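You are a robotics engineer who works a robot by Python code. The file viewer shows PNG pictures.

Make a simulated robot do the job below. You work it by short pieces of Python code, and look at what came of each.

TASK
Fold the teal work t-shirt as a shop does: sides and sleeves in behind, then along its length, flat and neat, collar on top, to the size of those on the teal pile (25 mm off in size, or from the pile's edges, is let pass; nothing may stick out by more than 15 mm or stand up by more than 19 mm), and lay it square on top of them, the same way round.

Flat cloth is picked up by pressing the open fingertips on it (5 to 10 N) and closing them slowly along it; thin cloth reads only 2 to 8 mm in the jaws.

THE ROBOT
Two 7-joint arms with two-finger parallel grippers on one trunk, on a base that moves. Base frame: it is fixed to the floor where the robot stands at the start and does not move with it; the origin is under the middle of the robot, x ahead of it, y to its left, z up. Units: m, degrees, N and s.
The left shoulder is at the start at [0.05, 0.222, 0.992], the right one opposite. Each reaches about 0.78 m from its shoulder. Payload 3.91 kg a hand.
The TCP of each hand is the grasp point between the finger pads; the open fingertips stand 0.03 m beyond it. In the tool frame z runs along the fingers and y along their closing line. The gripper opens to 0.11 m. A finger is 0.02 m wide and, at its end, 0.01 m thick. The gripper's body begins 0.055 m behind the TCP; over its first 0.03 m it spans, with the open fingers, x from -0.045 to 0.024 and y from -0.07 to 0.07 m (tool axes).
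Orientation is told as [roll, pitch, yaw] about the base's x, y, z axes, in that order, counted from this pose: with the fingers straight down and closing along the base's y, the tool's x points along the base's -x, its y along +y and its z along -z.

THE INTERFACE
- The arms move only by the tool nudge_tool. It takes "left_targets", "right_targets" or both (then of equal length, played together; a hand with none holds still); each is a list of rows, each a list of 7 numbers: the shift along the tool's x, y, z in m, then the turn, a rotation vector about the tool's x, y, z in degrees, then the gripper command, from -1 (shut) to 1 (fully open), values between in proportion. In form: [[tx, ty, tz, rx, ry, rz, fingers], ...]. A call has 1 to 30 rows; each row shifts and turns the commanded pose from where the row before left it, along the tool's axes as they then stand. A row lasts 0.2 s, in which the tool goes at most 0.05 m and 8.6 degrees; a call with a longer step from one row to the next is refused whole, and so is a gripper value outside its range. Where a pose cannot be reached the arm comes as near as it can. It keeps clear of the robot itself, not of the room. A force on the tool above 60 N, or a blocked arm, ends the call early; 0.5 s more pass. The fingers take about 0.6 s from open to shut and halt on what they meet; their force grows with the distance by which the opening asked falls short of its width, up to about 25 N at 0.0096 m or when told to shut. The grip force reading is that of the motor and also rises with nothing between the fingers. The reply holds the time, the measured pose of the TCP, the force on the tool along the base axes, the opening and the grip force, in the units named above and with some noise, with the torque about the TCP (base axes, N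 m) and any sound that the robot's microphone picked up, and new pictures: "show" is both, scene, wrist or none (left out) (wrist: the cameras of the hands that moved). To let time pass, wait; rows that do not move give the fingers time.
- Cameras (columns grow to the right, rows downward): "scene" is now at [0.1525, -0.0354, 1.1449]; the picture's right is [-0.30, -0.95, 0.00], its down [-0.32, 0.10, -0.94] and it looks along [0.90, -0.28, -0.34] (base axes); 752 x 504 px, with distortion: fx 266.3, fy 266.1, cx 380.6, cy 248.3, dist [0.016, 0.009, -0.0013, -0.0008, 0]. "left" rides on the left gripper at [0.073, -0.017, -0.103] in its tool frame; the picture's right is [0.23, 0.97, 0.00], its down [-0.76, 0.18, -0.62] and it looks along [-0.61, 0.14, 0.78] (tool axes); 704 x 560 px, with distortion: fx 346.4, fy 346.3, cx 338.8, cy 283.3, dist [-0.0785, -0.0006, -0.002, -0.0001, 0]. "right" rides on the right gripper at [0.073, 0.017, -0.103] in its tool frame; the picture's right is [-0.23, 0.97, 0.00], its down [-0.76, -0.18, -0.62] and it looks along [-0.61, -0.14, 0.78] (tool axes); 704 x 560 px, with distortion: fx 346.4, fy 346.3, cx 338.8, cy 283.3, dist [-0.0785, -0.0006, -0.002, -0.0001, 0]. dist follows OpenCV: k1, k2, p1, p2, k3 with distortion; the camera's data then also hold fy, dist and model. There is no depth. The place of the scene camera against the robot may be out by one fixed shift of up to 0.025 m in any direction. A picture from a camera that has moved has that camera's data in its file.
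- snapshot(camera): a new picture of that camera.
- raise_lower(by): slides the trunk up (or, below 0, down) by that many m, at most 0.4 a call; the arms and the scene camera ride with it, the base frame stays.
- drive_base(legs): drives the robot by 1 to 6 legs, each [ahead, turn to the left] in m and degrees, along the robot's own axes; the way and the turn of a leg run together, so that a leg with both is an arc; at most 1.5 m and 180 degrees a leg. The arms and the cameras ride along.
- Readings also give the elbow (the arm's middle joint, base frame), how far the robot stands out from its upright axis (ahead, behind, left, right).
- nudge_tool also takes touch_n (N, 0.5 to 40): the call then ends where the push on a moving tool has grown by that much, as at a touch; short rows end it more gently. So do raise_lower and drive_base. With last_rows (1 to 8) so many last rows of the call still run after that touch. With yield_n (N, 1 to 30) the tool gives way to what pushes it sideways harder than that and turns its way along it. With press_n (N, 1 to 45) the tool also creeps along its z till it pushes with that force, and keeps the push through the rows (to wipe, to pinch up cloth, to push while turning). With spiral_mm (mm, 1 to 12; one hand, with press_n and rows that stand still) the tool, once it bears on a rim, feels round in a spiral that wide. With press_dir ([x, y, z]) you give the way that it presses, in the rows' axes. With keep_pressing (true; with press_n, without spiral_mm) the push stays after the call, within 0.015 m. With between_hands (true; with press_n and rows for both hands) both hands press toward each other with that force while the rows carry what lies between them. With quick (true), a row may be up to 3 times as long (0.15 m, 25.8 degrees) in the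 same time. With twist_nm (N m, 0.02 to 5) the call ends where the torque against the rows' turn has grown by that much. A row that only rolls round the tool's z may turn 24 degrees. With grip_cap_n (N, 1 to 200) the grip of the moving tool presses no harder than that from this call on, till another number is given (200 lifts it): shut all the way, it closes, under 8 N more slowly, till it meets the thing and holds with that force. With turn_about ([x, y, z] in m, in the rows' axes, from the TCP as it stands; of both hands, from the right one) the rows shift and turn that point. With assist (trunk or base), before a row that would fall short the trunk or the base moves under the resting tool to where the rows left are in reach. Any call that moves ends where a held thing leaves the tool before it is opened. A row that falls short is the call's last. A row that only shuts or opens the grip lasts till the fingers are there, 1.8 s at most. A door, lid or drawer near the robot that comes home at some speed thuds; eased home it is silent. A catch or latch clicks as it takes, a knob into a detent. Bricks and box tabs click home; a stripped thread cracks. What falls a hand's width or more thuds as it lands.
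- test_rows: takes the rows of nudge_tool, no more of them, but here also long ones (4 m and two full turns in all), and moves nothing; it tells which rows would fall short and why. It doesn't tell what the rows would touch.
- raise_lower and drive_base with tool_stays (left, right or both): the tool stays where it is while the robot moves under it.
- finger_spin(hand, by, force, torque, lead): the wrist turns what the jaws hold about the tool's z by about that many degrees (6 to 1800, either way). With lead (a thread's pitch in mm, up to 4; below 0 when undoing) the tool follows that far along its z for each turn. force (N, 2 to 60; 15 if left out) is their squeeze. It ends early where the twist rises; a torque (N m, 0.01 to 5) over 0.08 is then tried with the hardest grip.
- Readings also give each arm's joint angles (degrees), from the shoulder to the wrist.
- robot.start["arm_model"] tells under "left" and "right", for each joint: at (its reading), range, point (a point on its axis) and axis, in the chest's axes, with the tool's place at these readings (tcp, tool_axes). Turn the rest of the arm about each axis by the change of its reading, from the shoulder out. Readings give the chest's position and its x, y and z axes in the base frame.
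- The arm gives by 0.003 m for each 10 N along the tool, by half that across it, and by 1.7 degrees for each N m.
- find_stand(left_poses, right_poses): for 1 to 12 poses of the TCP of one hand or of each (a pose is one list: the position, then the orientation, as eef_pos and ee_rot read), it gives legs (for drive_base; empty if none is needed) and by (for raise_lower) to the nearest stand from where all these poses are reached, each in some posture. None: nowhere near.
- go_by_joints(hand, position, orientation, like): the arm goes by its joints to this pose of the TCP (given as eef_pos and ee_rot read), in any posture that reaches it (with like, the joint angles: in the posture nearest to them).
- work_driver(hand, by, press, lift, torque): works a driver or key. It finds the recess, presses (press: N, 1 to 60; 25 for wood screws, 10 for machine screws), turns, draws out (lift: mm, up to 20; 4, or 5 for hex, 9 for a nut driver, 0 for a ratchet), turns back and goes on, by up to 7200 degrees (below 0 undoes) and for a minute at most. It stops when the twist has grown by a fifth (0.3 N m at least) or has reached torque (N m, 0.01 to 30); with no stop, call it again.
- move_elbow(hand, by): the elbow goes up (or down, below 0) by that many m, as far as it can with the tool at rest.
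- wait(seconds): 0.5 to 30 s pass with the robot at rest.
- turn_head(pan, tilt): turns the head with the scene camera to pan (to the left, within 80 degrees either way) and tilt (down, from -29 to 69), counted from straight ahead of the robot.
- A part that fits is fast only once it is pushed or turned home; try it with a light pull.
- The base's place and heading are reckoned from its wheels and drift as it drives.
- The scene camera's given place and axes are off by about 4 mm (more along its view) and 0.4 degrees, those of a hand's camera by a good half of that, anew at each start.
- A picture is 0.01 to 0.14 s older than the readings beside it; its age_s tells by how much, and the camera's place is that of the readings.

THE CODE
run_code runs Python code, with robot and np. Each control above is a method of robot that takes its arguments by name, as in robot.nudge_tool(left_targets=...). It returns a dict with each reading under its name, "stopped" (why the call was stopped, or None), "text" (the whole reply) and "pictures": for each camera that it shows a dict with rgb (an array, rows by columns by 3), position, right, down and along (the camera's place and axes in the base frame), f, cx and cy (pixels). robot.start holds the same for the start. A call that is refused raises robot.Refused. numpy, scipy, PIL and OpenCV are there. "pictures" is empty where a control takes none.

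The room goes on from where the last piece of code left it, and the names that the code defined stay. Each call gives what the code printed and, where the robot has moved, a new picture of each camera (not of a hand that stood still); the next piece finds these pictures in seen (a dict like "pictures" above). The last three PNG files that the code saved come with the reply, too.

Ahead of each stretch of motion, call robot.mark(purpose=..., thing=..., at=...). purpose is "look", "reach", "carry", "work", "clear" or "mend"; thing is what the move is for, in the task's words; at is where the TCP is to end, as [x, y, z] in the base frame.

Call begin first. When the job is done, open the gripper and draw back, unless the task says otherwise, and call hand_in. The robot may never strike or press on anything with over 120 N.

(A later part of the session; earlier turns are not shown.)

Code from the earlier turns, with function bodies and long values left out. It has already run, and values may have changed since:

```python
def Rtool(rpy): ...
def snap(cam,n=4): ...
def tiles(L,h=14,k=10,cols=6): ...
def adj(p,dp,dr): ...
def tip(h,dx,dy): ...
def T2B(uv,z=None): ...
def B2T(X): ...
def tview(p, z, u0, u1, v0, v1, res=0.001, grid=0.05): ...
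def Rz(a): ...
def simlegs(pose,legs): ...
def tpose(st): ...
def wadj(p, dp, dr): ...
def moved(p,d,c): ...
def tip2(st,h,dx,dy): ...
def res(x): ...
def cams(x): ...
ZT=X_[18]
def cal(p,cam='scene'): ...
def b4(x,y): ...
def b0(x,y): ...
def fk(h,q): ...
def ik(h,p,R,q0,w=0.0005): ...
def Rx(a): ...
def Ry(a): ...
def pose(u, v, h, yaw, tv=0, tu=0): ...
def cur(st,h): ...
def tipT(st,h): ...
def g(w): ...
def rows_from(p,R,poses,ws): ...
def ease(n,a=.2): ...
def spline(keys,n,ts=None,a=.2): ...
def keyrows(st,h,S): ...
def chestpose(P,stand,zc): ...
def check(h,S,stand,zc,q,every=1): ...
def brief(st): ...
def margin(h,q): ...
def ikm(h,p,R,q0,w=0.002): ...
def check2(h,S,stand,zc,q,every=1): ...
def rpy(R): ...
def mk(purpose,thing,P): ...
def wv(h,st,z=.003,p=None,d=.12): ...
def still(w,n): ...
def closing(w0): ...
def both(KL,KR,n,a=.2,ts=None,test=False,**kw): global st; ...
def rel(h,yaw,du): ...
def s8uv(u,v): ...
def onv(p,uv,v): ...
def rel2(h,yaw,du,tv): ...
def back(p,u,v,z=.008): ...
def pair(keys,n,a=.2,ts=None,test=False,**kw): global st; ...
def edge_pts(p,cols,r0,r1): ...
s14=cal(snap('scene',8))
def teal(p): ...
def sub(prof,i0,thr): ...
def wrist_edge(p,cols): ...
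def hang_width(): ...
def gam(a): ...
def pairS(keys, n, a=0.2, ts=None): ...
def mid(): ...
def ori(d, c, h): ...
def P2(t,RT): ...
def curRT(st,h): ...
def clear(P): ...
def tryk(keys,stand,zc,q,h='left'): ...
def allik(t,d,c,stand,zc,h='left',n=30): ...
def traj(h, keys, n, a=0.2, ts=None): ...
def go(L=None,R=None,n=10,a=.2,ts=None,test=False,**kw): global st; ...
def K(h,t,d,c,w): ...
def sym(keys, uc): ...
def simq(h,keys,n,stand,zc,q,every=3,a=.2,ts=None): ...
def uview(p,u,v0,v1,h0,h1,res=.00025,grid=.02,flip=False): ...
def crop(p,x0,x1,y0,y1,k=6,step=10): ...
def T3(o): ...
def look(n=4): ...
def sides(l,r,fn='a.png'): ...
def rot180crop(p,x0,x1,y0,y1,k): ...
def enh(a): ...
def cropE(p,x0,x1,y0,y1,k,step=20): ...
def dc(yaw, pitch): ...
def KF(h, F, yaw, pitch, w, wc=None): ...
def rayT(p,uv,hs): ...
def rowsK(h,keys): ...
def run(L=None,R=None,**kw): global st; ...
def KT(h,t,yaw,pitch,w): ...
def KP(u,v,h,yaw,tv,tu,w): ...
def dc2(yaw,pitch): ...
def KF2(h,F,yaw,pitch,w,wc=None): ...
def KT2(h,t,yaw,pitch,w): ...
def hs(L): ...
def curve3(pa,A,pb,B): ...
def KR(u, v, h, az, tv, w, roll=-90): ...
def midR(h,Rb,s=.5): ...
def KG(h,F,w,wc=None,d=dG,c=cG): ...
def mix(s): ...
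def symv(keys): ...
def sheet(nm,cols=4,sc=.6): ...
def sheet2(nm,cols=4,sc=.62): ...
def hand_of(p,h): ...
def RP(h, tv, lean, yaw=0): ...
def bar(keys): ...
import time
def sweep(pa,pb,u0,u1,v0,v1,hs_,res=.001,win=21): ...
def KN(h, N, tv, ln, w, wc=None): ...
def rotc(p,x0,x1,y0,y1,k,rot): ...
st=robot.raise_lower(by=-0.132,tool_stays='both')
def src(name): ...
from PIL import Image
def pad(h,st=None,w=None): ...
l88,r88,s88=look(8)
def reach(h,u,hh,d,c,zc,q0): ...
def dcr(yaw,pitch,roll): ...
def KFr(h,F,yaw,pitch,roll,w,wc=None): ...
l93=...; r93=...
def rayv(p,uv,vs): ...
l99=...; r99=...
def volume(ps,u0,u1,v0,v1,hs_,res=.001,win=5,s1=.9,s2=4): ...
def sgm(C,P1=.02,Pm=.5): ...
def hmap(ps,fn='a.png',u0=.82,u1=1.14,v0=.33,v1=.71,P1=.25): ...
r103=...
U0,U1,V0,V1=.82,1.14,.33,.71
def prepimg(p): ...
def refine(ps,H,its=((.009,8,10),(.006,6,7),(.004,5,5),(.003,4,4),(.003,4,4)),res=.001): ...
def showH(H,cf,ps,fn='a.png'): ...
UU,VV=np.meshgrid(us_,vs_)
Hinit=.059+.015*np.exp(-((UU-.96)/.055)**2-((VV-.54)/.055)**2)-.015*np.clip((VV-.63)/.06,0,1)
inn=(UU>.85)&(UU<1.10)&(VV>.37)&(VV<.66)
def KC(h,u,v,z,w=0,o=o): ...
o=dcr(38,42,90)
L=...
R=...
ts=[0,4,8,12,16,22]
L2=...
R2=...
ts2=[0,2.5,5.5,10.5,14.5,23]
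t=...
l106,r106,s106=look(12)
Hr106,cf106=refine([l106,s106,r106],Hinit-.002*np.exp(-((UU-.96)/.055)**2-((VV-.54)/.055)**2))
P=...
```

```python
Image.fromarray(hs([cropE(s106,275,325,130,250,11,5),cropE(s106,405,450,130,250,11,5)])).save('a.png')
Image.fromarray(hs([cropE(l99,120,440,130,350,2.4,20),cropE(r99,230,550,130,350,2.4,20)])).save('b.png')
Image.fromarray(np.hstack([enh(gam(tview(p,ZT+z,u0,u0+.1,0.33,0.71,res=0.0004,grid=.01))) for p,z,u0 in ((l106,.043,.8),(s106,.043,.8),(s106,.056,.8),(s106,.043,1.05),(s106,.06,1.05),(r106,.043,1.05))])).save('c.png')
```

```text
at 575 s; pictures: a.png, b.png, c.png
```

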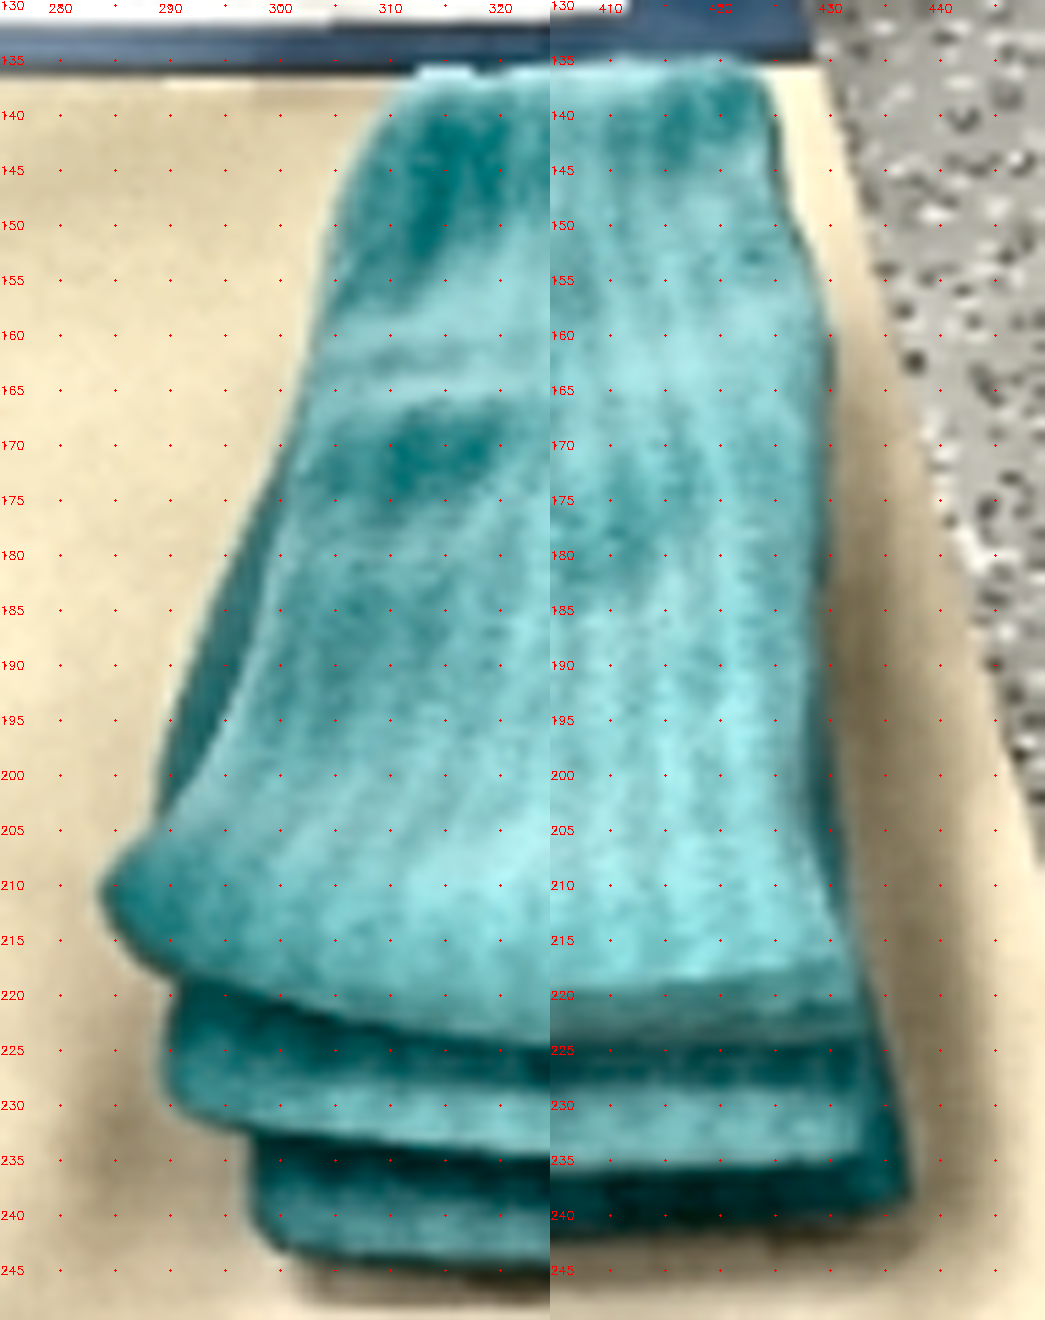

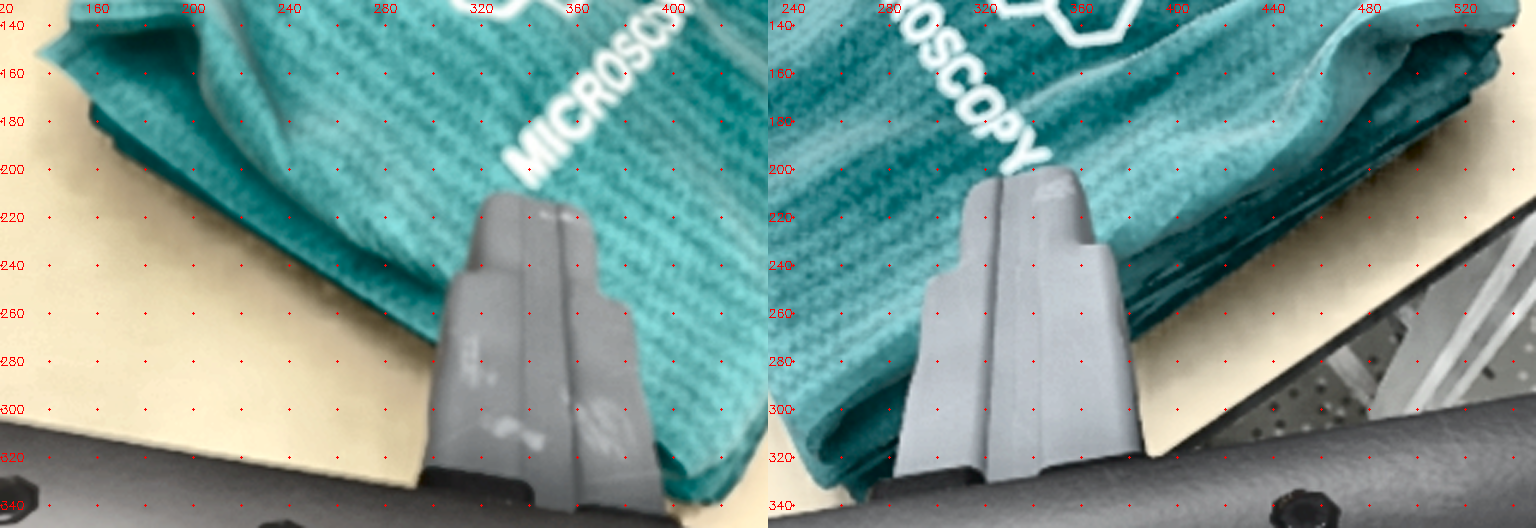

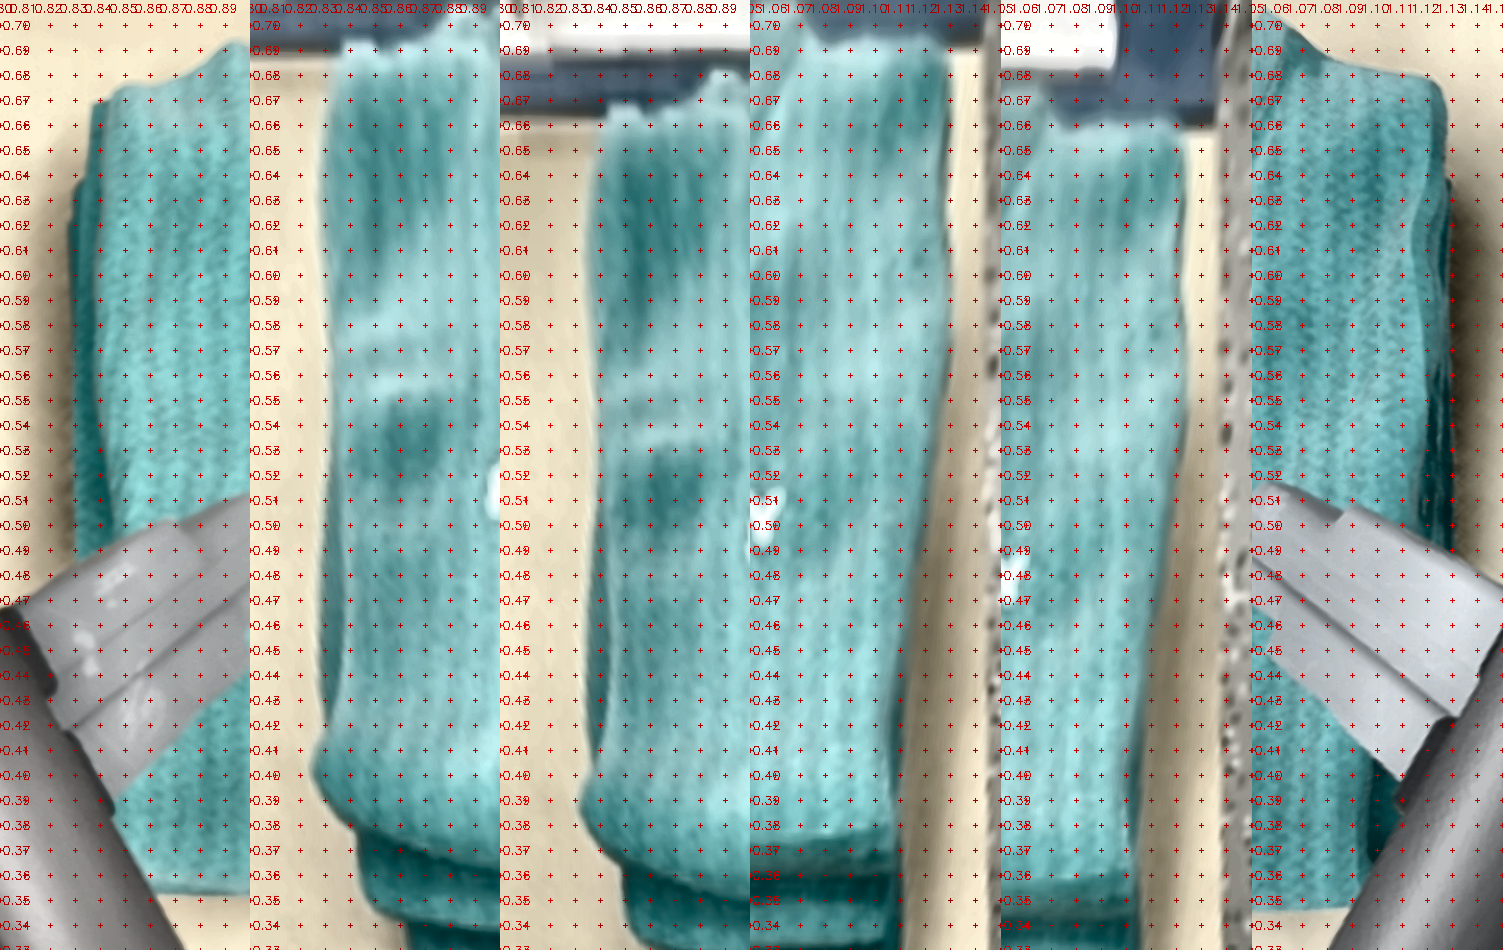

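```python
o=dcr(28,42,90)
L=[KC('left',.858,.447,.10,0,o),KC('left',.866,.44,.072,0,o),KC('left',.866,.44,.0565,0,o),KC('left',.853,.44,.056,0,o),KC('left',.849,.44,.09,0,o),K('left',(.80,.44,.175),*dcr(22,30,92),.03)]
ts=[0,7,10,13,18,22,30]
t=go(L,None,n=30,a=.08,ts=ts,test=True); print(t)
if 'every row' in t:
    mk('work','left edge of the teal work t-shirt (smooth it)',P2(*L[3][:2]))
    go(L,None,n=30,a=.08,ts=ts)
time.sleep(1)
l107,r107,s107=look(12)
Hr107,cf107=refine([l107,s107,r107],Hinit-.003*np.exp(-((UU-.96)/.055)**2-((VV-.54)/.055)**2),its=((.006,8,9),(.004,6,7),(.003,5,5),(.003,4,4))); showH(Hr107,cf107,[l107,s107,r107])
print(np.median(Hr107[inn]).round(4),Hr107[inn].max().round(4))
Image.fromarray(cropE(s107,260,470,95,255,7,20)).save('b.png')
Image.fromarray(np.hstack([enh(gam(tview(p,ZT+z,u0,u0+.1,0.33,0.71,res=0.0004,grid=.01))) for p,z,u0 in ((l107,.043,.8),(s107,.043,.8),(s107,.056,.8),(s107,.043,1.05),(s107,.06,1.05),(r107,.043,1.05))])).save('c.png')
```

```text
left_targets max step 0.017 1.7
every row is in reach
t 581.6 stopped None stand [ 0.9941 -0.1339 89.1803] chest z 1.101
left tip [0.8002 0.44   0.1743] F [-1.0471 -1.7758  0.9   ] w 0.029 0.1 [69.7, 56.0, -62.7, 80.9, -55.9, 58.2, -54.8]
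right tip [1.14   0.4748 0.1846] F [ 0.1741 -0.4687  1.5   ] w 0.0 20.1 [65.5, 40.8, -47.7, 77.3, -80.0, 63.6, -37.8]
["left joints allow a turn about the tool's z of: [120.0, -260.0]"]
0.0589 0.0765
at 582 s; pictures: scene, left, a.png, b.png, c.png
```

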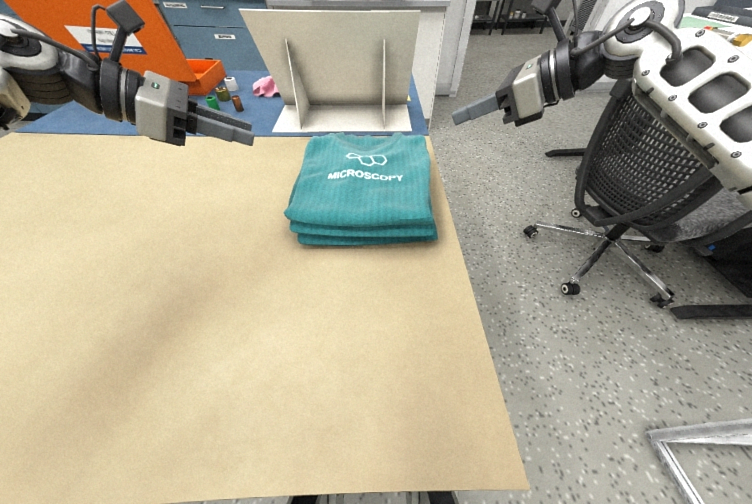

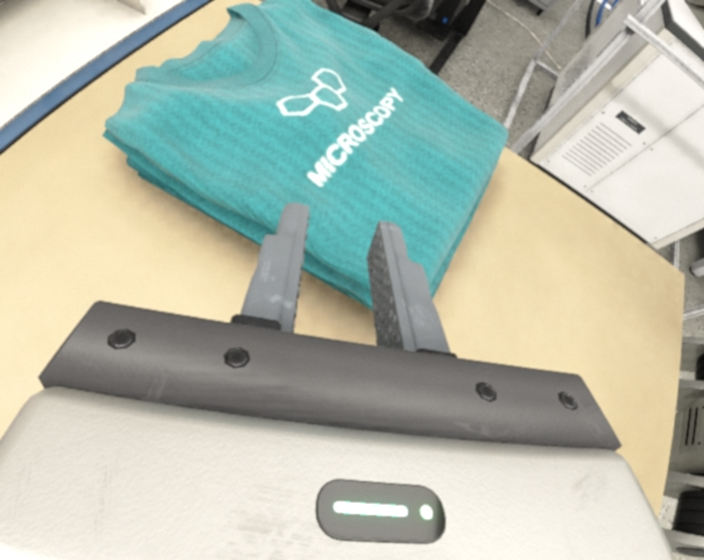

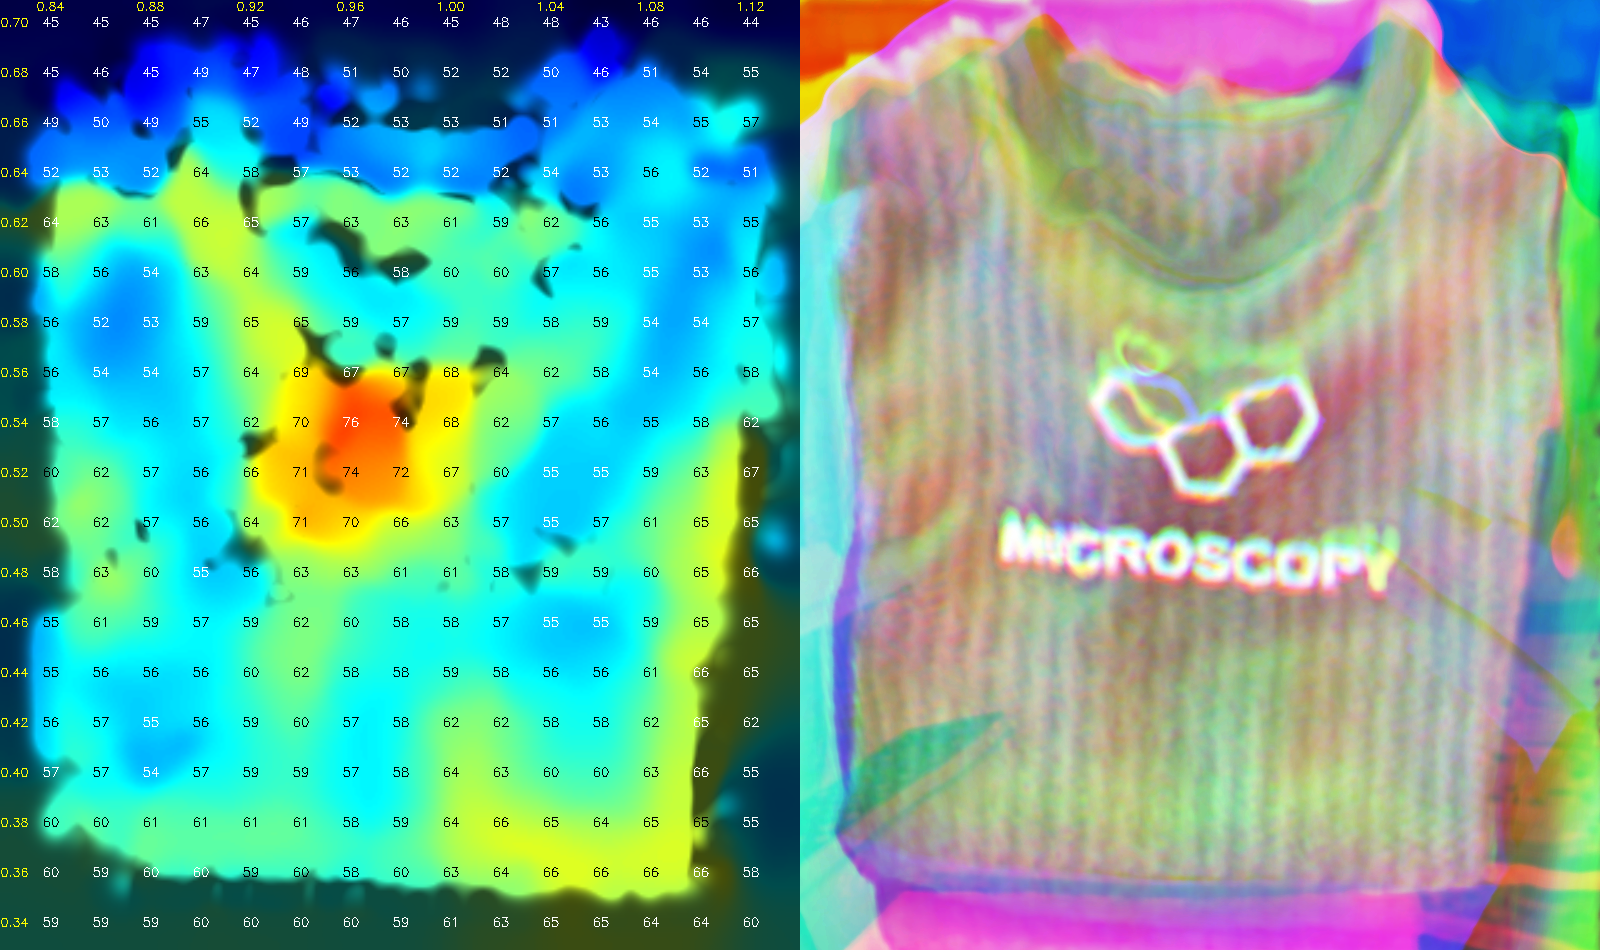

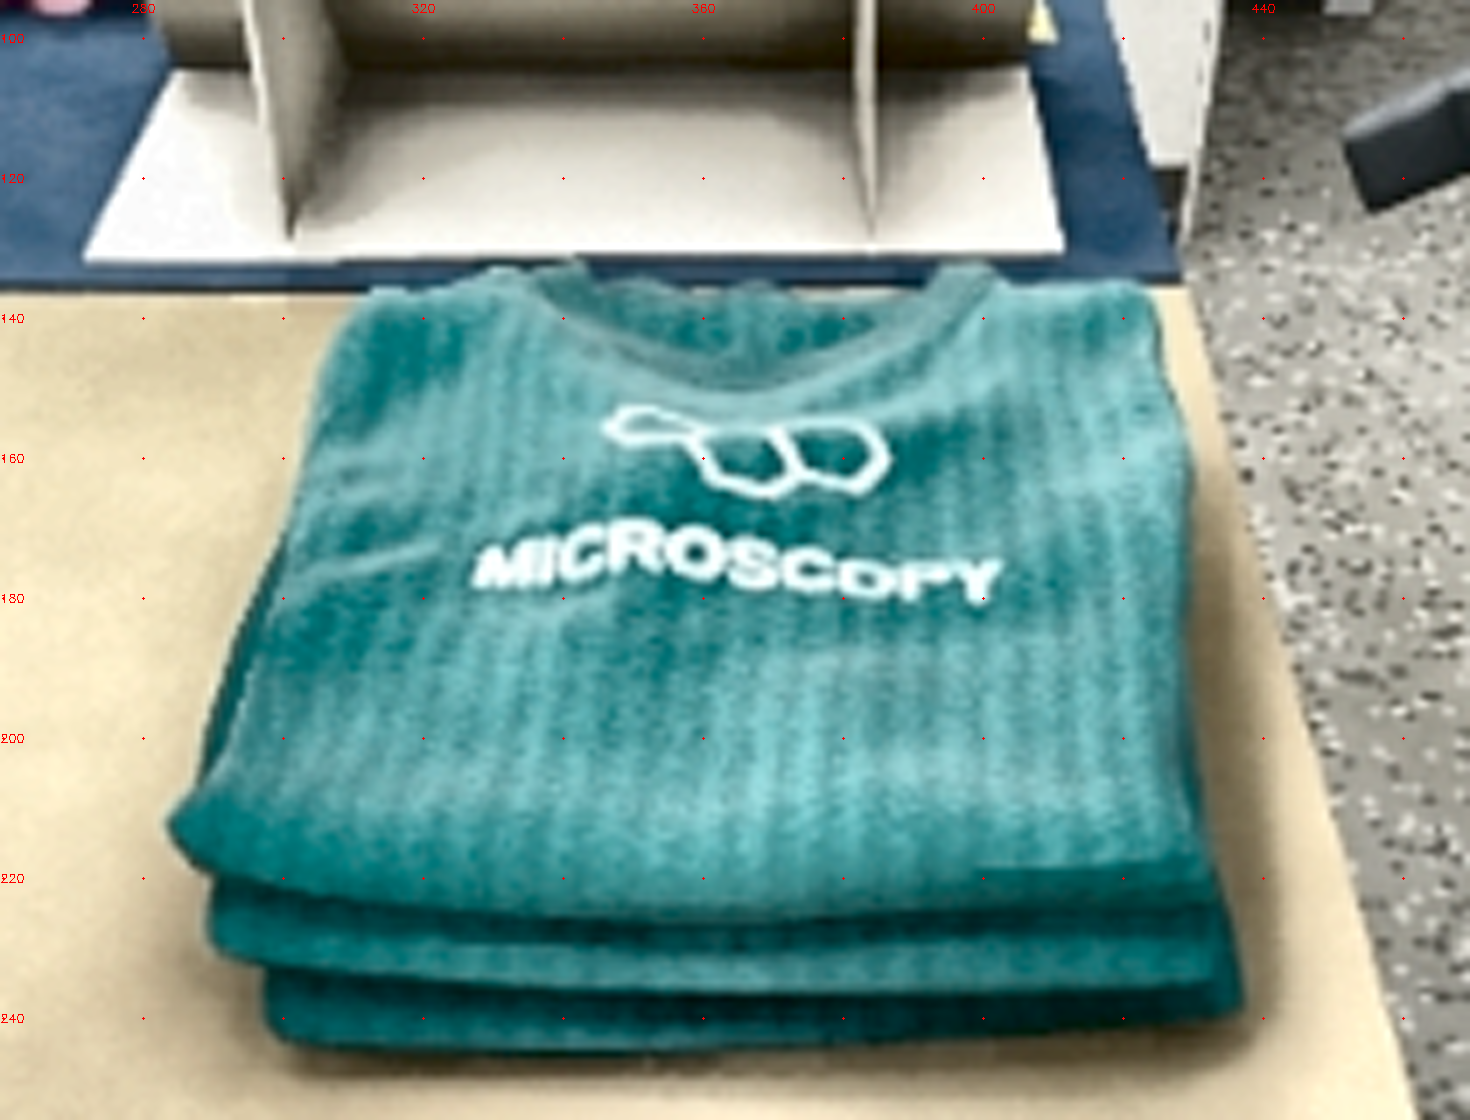

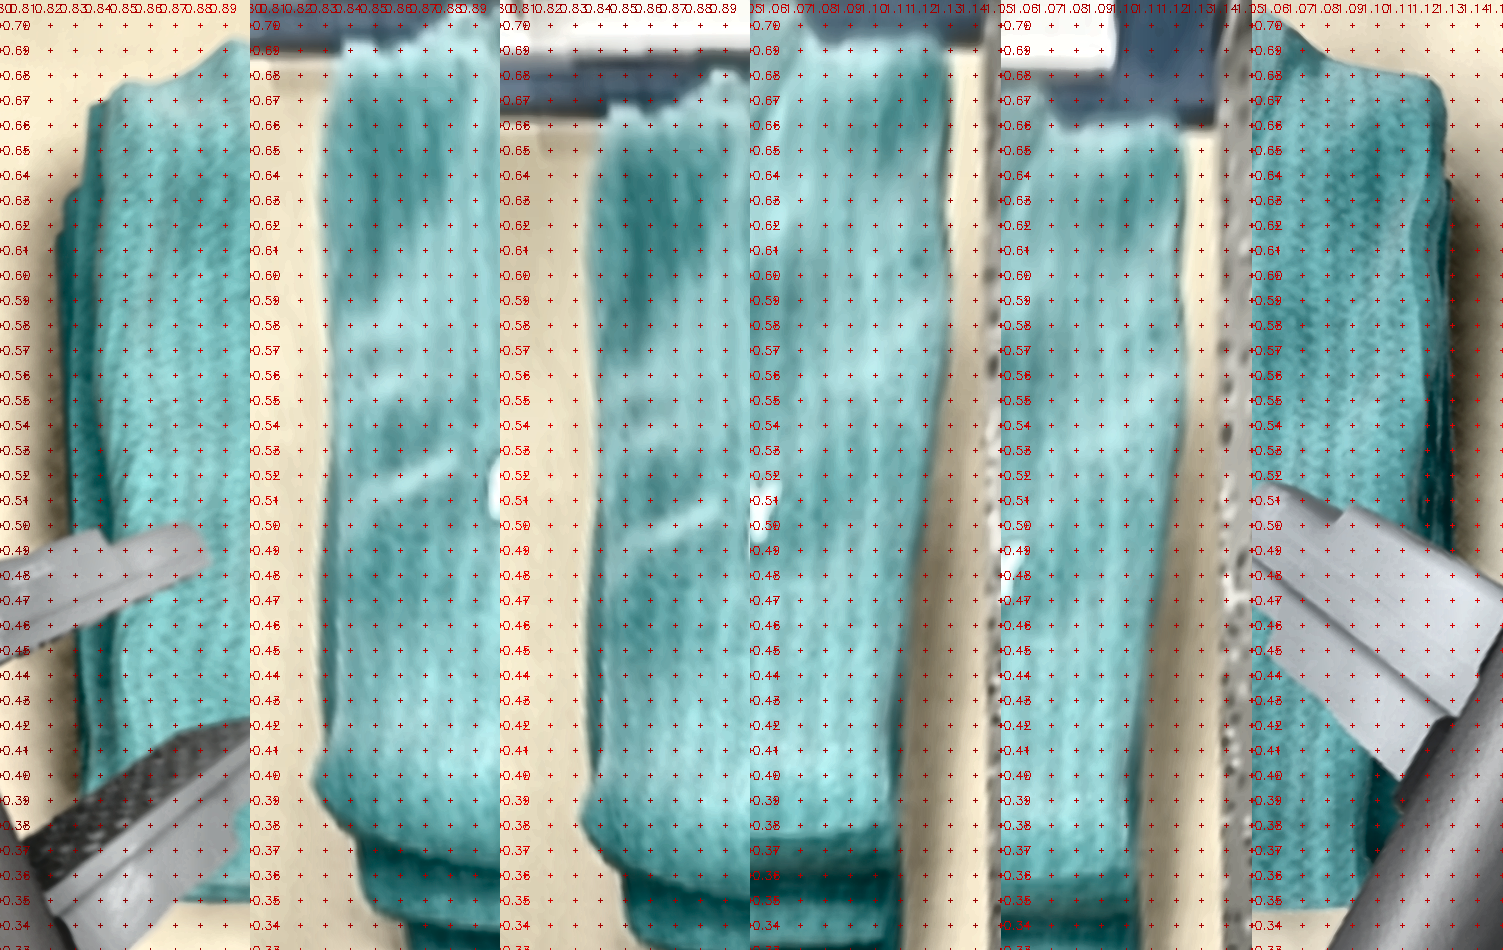

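```python
Hl,cl=refine([l93,r93,s88],np.full(UU.shape,.047),its=((.010,9,9),(.006,6,6),(.004,5,4),(.003,4,3)))
showH(Hl,cl,[l93,s88,r93])
Image.fromarray(np.hstack([enh(gam(tview(p,ZT+.046,0.88,1.08,0.46,0.70,res=0.0003,grid=.01))) for p in (l93,r93)])).save('b.png')
```

```text
at 582 s; pictures: a.png, b.png
```

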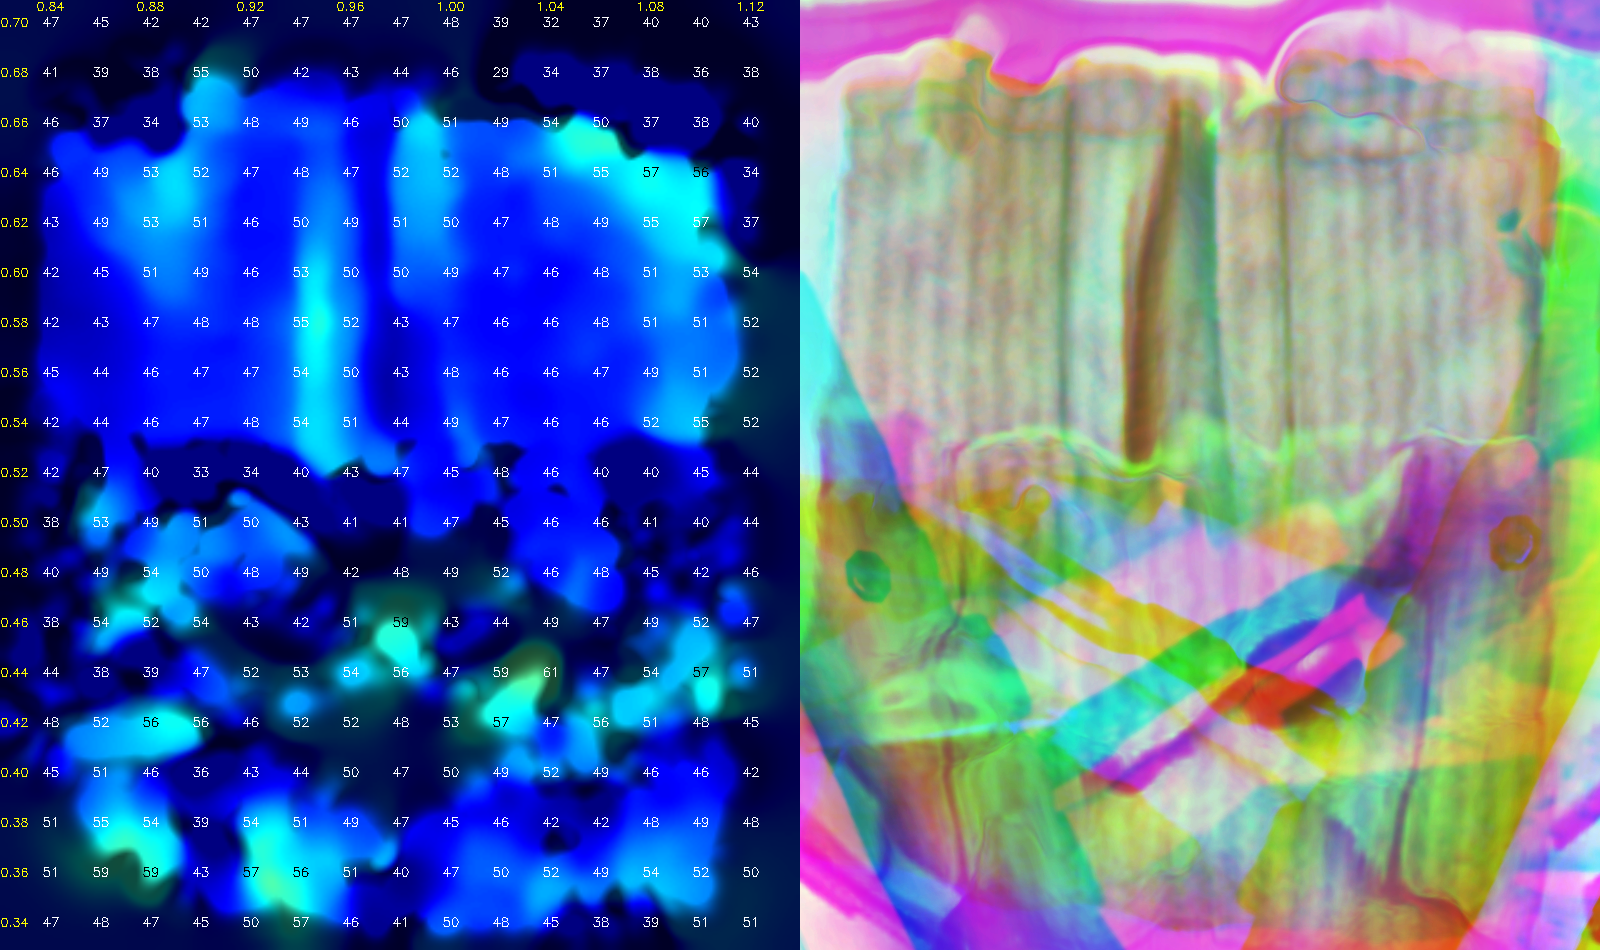

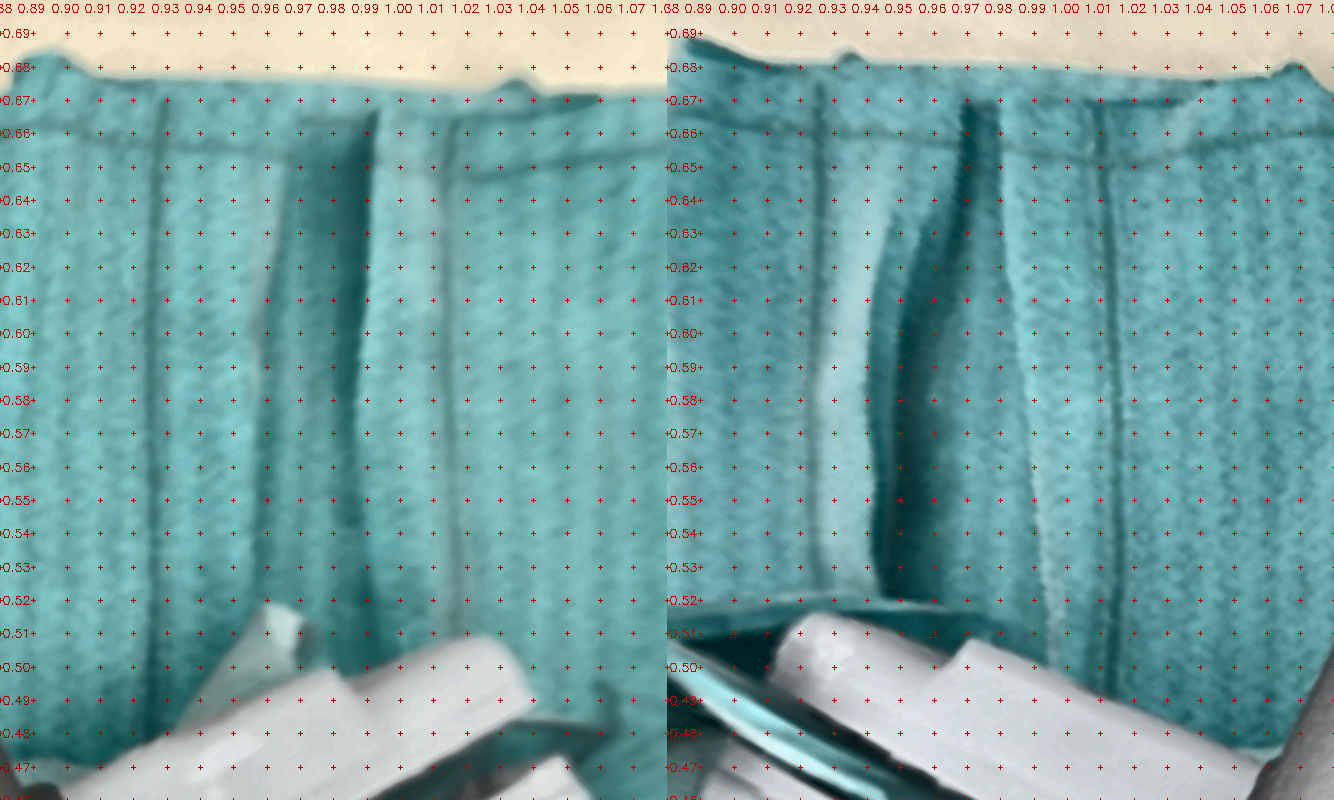

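```python
from scipy.interpolate import RBFInterpolator
pts=np.array([T3([(l106,ab[0]),(r106,ab[1])])[0] for k,ab in P.items() if ab and k not in('Lcol','Rcol')])
ring=[(u,v,Hr107[int((V1-v)/.001),int((u-U0)/.001)]) for u in np.arange(.85,1.11,.02) for v in np.arange(.37,.69,.02) if np.hypot(u-.965,v-.54)>.05]
A=np.vstack([pts,ring]); H0=RBFInterpolator(A[:,:2],A[:,2],smoothing=1e-6)(np.c_[UU.ravel(),VV.ravel()]).reshape(UU.shape)
for name,ps in (('l106,r106',[l106,r106]),('l107,r107',[l107,r107]),('l107,r107,s107',[l107,r107,s107]),('l106,l107,r107',[l106,l107,r107])):
    H,cf=refine(ps,H0,its=((.003,5,4),(.002,4,3),(.002,4,3)))
    m=(abs(UU-.965)<.05)&(abs(VV-.53)<.045)
    i=np.argmax(np.where(m,H,0)); print(name,'peak',H.ravel()[i].round(4),UU.ravel()[i].round(3),VV.ravel()[i].round(3),'conf',cf.ravel()[i].round(2),'median',np.median(H[inn]).round(4))
    if name=='l107,r107': print((H[150:225:7,100:195:8]*1000).round().astype(int))
showH(H,cf,[l107,s107,r107])
```

```text
l106,r106 peak 0.074 0.975 0.533 conf 0.5 median 0.0587
l107,r107 peak 0.0742 0.972 0.532 conf 0.65 median 0.0587
[[64 65 68 68 63 63 64 63 62 65 66 60]
 [63 66 69 69 66 65 65 65 66 68 68 62]
 [61 66 68 69 69 68 68 66 66 69 69 65]
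 [58 64 69 70 69 71 72 71 67 69 68 64]
 [57 64 70 70 68 71 74 74 69 68 66 61]
 [60 63 67 71 69 73 74 73 69 67 66 60]
 [61 62 66 72 74 73 73 71 67 67 66 62]
 [61 64 69 71 72 72 72 68 66 67 65 61]
 [62 64 68 71 70 69 68 66 65 65 63 60]
 [61 64 67 71 70 68 66 64 64 63 60 59]
 [58 61 63 64 68 66 64 64 63 61 59 58]]
l107,r107,s107 peak 0.0767 0.956 0.535 conf 0.82 median 0.059
l106,l107,r107 peak 0.0744 0.972 0.532 conf 2.08 median 0.0588
at 582 s; pictures: a.png
```

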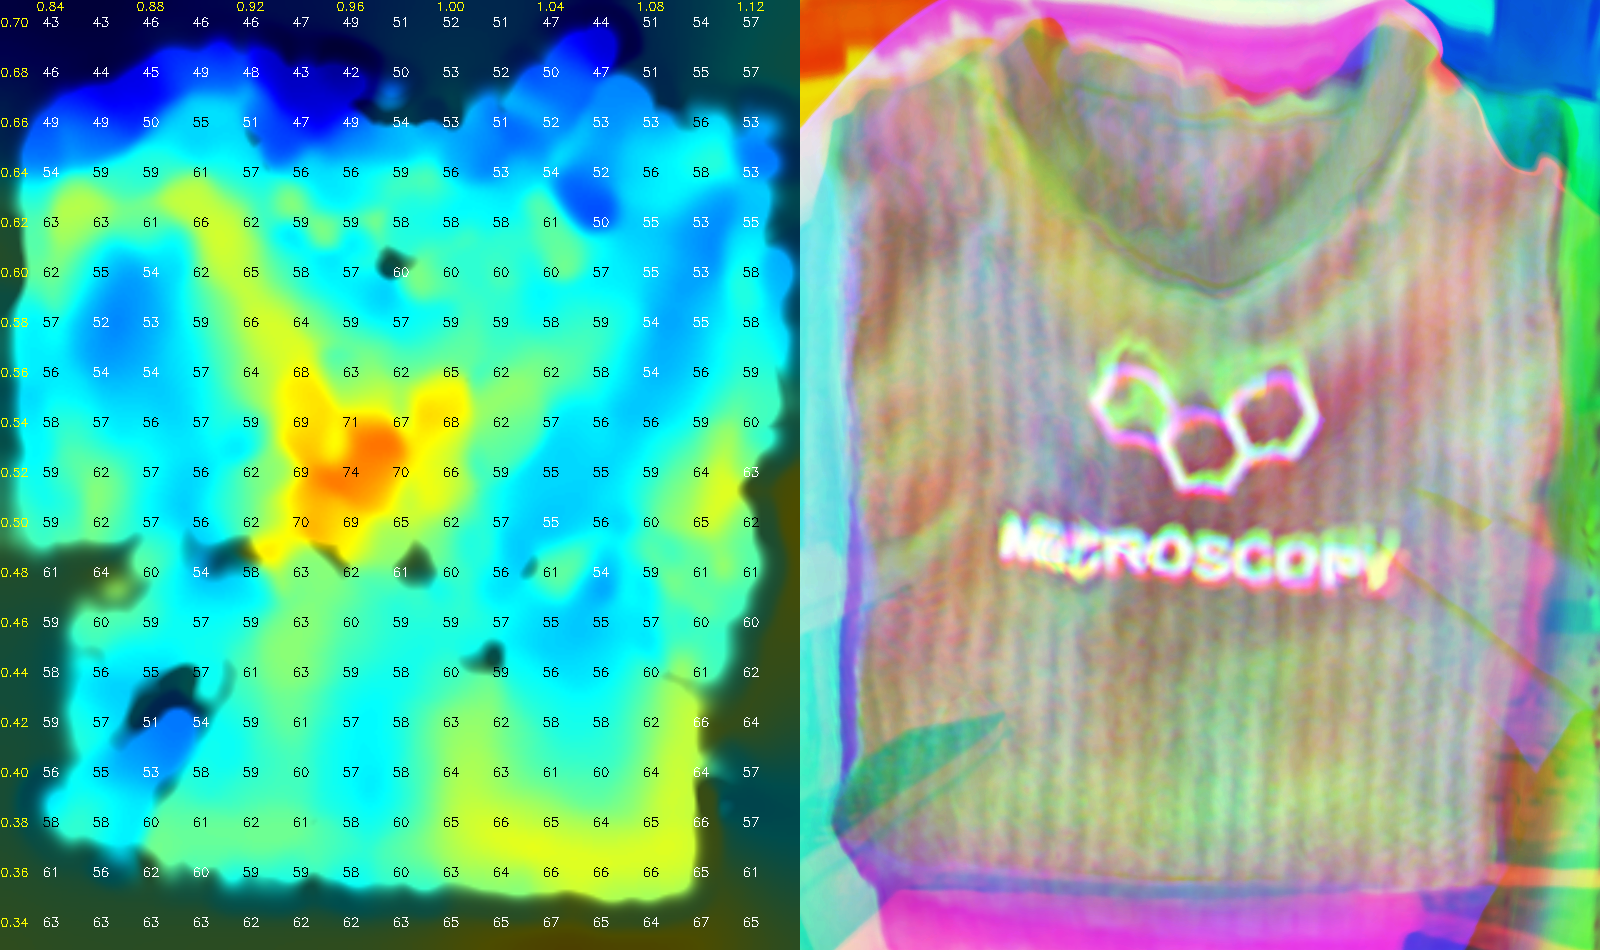

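```python
o=dcr(38,42,90)
L=[KC('left',.885,.54,.115,0,o),KC('left',.911,.567,.082,0,o),KC('left',.912,.568,.06,0,o),KC('left',.912,.568,.054,0,o)]
R=[KC('right',1.0,.522,.125,0,o),KC('right',.95,.537,.098,0,o),KC('right',.943,.539,.075,0,o),KC('right',.943,.539,.060,0,o)]
ts=[0,8,12,15,18]
t=go(L,R,n=19,a=.15,ts=ts,test=True); print(t)
R2=[KC('right',.965,.522,.0595,0,o),KC('right',1.0,.495,.0595,0,o),KC('right',1.04,.465,.060,0,o),KC('right',1.055,.463,.085,0,o),KC('right',1.09,.49,.135,0,o)]
L2=[KC('left',.912,.568,.054,0,o)]*3+[KC('left',.909,.569,.075,0,o),KC('left',.865,.53,.135,0,o)]
ts2=[0,6,14,21,25,30]
if 'every row' in t:
    mk('work','ridge on the teal work t-shirt (stroke it out)',P2(*R2[2][:2]))
    go(L,R,n=19,a=.15,ts=ts)
    if st['stopped'] is None:
        t=go(L2,R2,n=30,a=.06,ts=ts2,test=True); print(t)
        if 'every row' in t: go(L2,R2,n=30,a=.06,ts=ts2)
time.sleep(1)
l108,r108,s108=look(12)
H108,cf108=refine([l108,s108,r108],H0-.001,its=((.006,8,8),(.004,6,6),(.003,5,4),(.002,4,3))); showH(H108,cf108,[l108,s108,r108])
Hb,cb=refine([l108,r108],H108,its=((.004,5,4),(.003,4,3),(.002,4,3))); print((Hb[150:235:7,100:210:8]*1000).round().astype(int))
Image.fromarray(cropE(s108,260,470,95,255,7,20)).save('b.png')
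```

```text
left_targets max step 0.022 2.6
right_targets max step 0.024 1.7
every row is in reach
t 585.7 stopped None stand [ 0.9941 -0.1339 89.1803] chest z 1.1011
left tip [0.918  0.5719 0.057 ] F [-0.4499 -1.6606  4.2   ] w 0.0 19.3 [74.4, 19.0, -74.8, 42.3, -76.4, 45.6, -42.9]
right tip [0.9379 0.543  0.0614] F [0.4928 0.3964 4.1   ] w 0.0 19.5 [70.2, 3.9, -64.8, 45.0, -103.7, 46.2, -22.8]
["left joints allow a turn about the tool's z of: [130.0, -220.0]", "right joints allow a turn about the tool's z of: [200.0, -150.0]"]
left_targets max step 0.022 0.1
right_targets max step 0.016 0.0
every row is in reach
t 592.4 stopped None stand [ 0.9941 -0.1339 89.1803] chest z 1.0999
left tip [0.8701 0.5343 0.1332] F [-0.9748 -1.1089 -0.1   ] w 0.0 19.6 [81.9, 35.4, -78.9, 65.2, -77.1, 49.5, -29.8]
right tip [1.0842 0.4947 0.1344] F [ 2.0597 -0.0882  0.1   ] w 0.0 19.6 [69.7, 33.4, -60.0, 77.8, -97.2, 57.5, -18.1]
["left joints allow a turn about the tool's z of: [140.0, -240.0]", "right joints allow a turn about the tool's z of: [190.0, -150.0]"]
[[60 63 66 68 65 61 62 62 62 64 67 70 65 63]
 [61 63 67 68 67 63 64 65 66 68 69 71 64 63]
 [63 64 66 67 68 66 66 68 70 69 69 69 64 63]
 [64 65 66 67 68 68 68 74 74 69 68 66 62 61]
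 [63 65 67 68 68 71 72 75 72 68 67 66 62 60]
 [62 65 68 69 71 72 71 71 69 67 66 67 62 59]
 [62 64 68 70 71 71 71 70 68 66 65 66 61 57]
 [61 64 67 70 71 71 70 69 68 66 65 61 58 56]
 [61 63 66 69 70 70 69 67 65 64 62 60 57 56]
 [60 63 64 64 68 68 68 65 63 62 61 59 58 57]
 [58 60 63 64 66 66 65 63 62 61 60 58 58 60]
 [57 59 62 64 65 65 63 62 61 59 59 58 57 58]
 [57 58 61 63 64 64 62 60 59 58 57 58 56 55]]
at 592 s; pictures: scene, right, left, a.png, b.png
```

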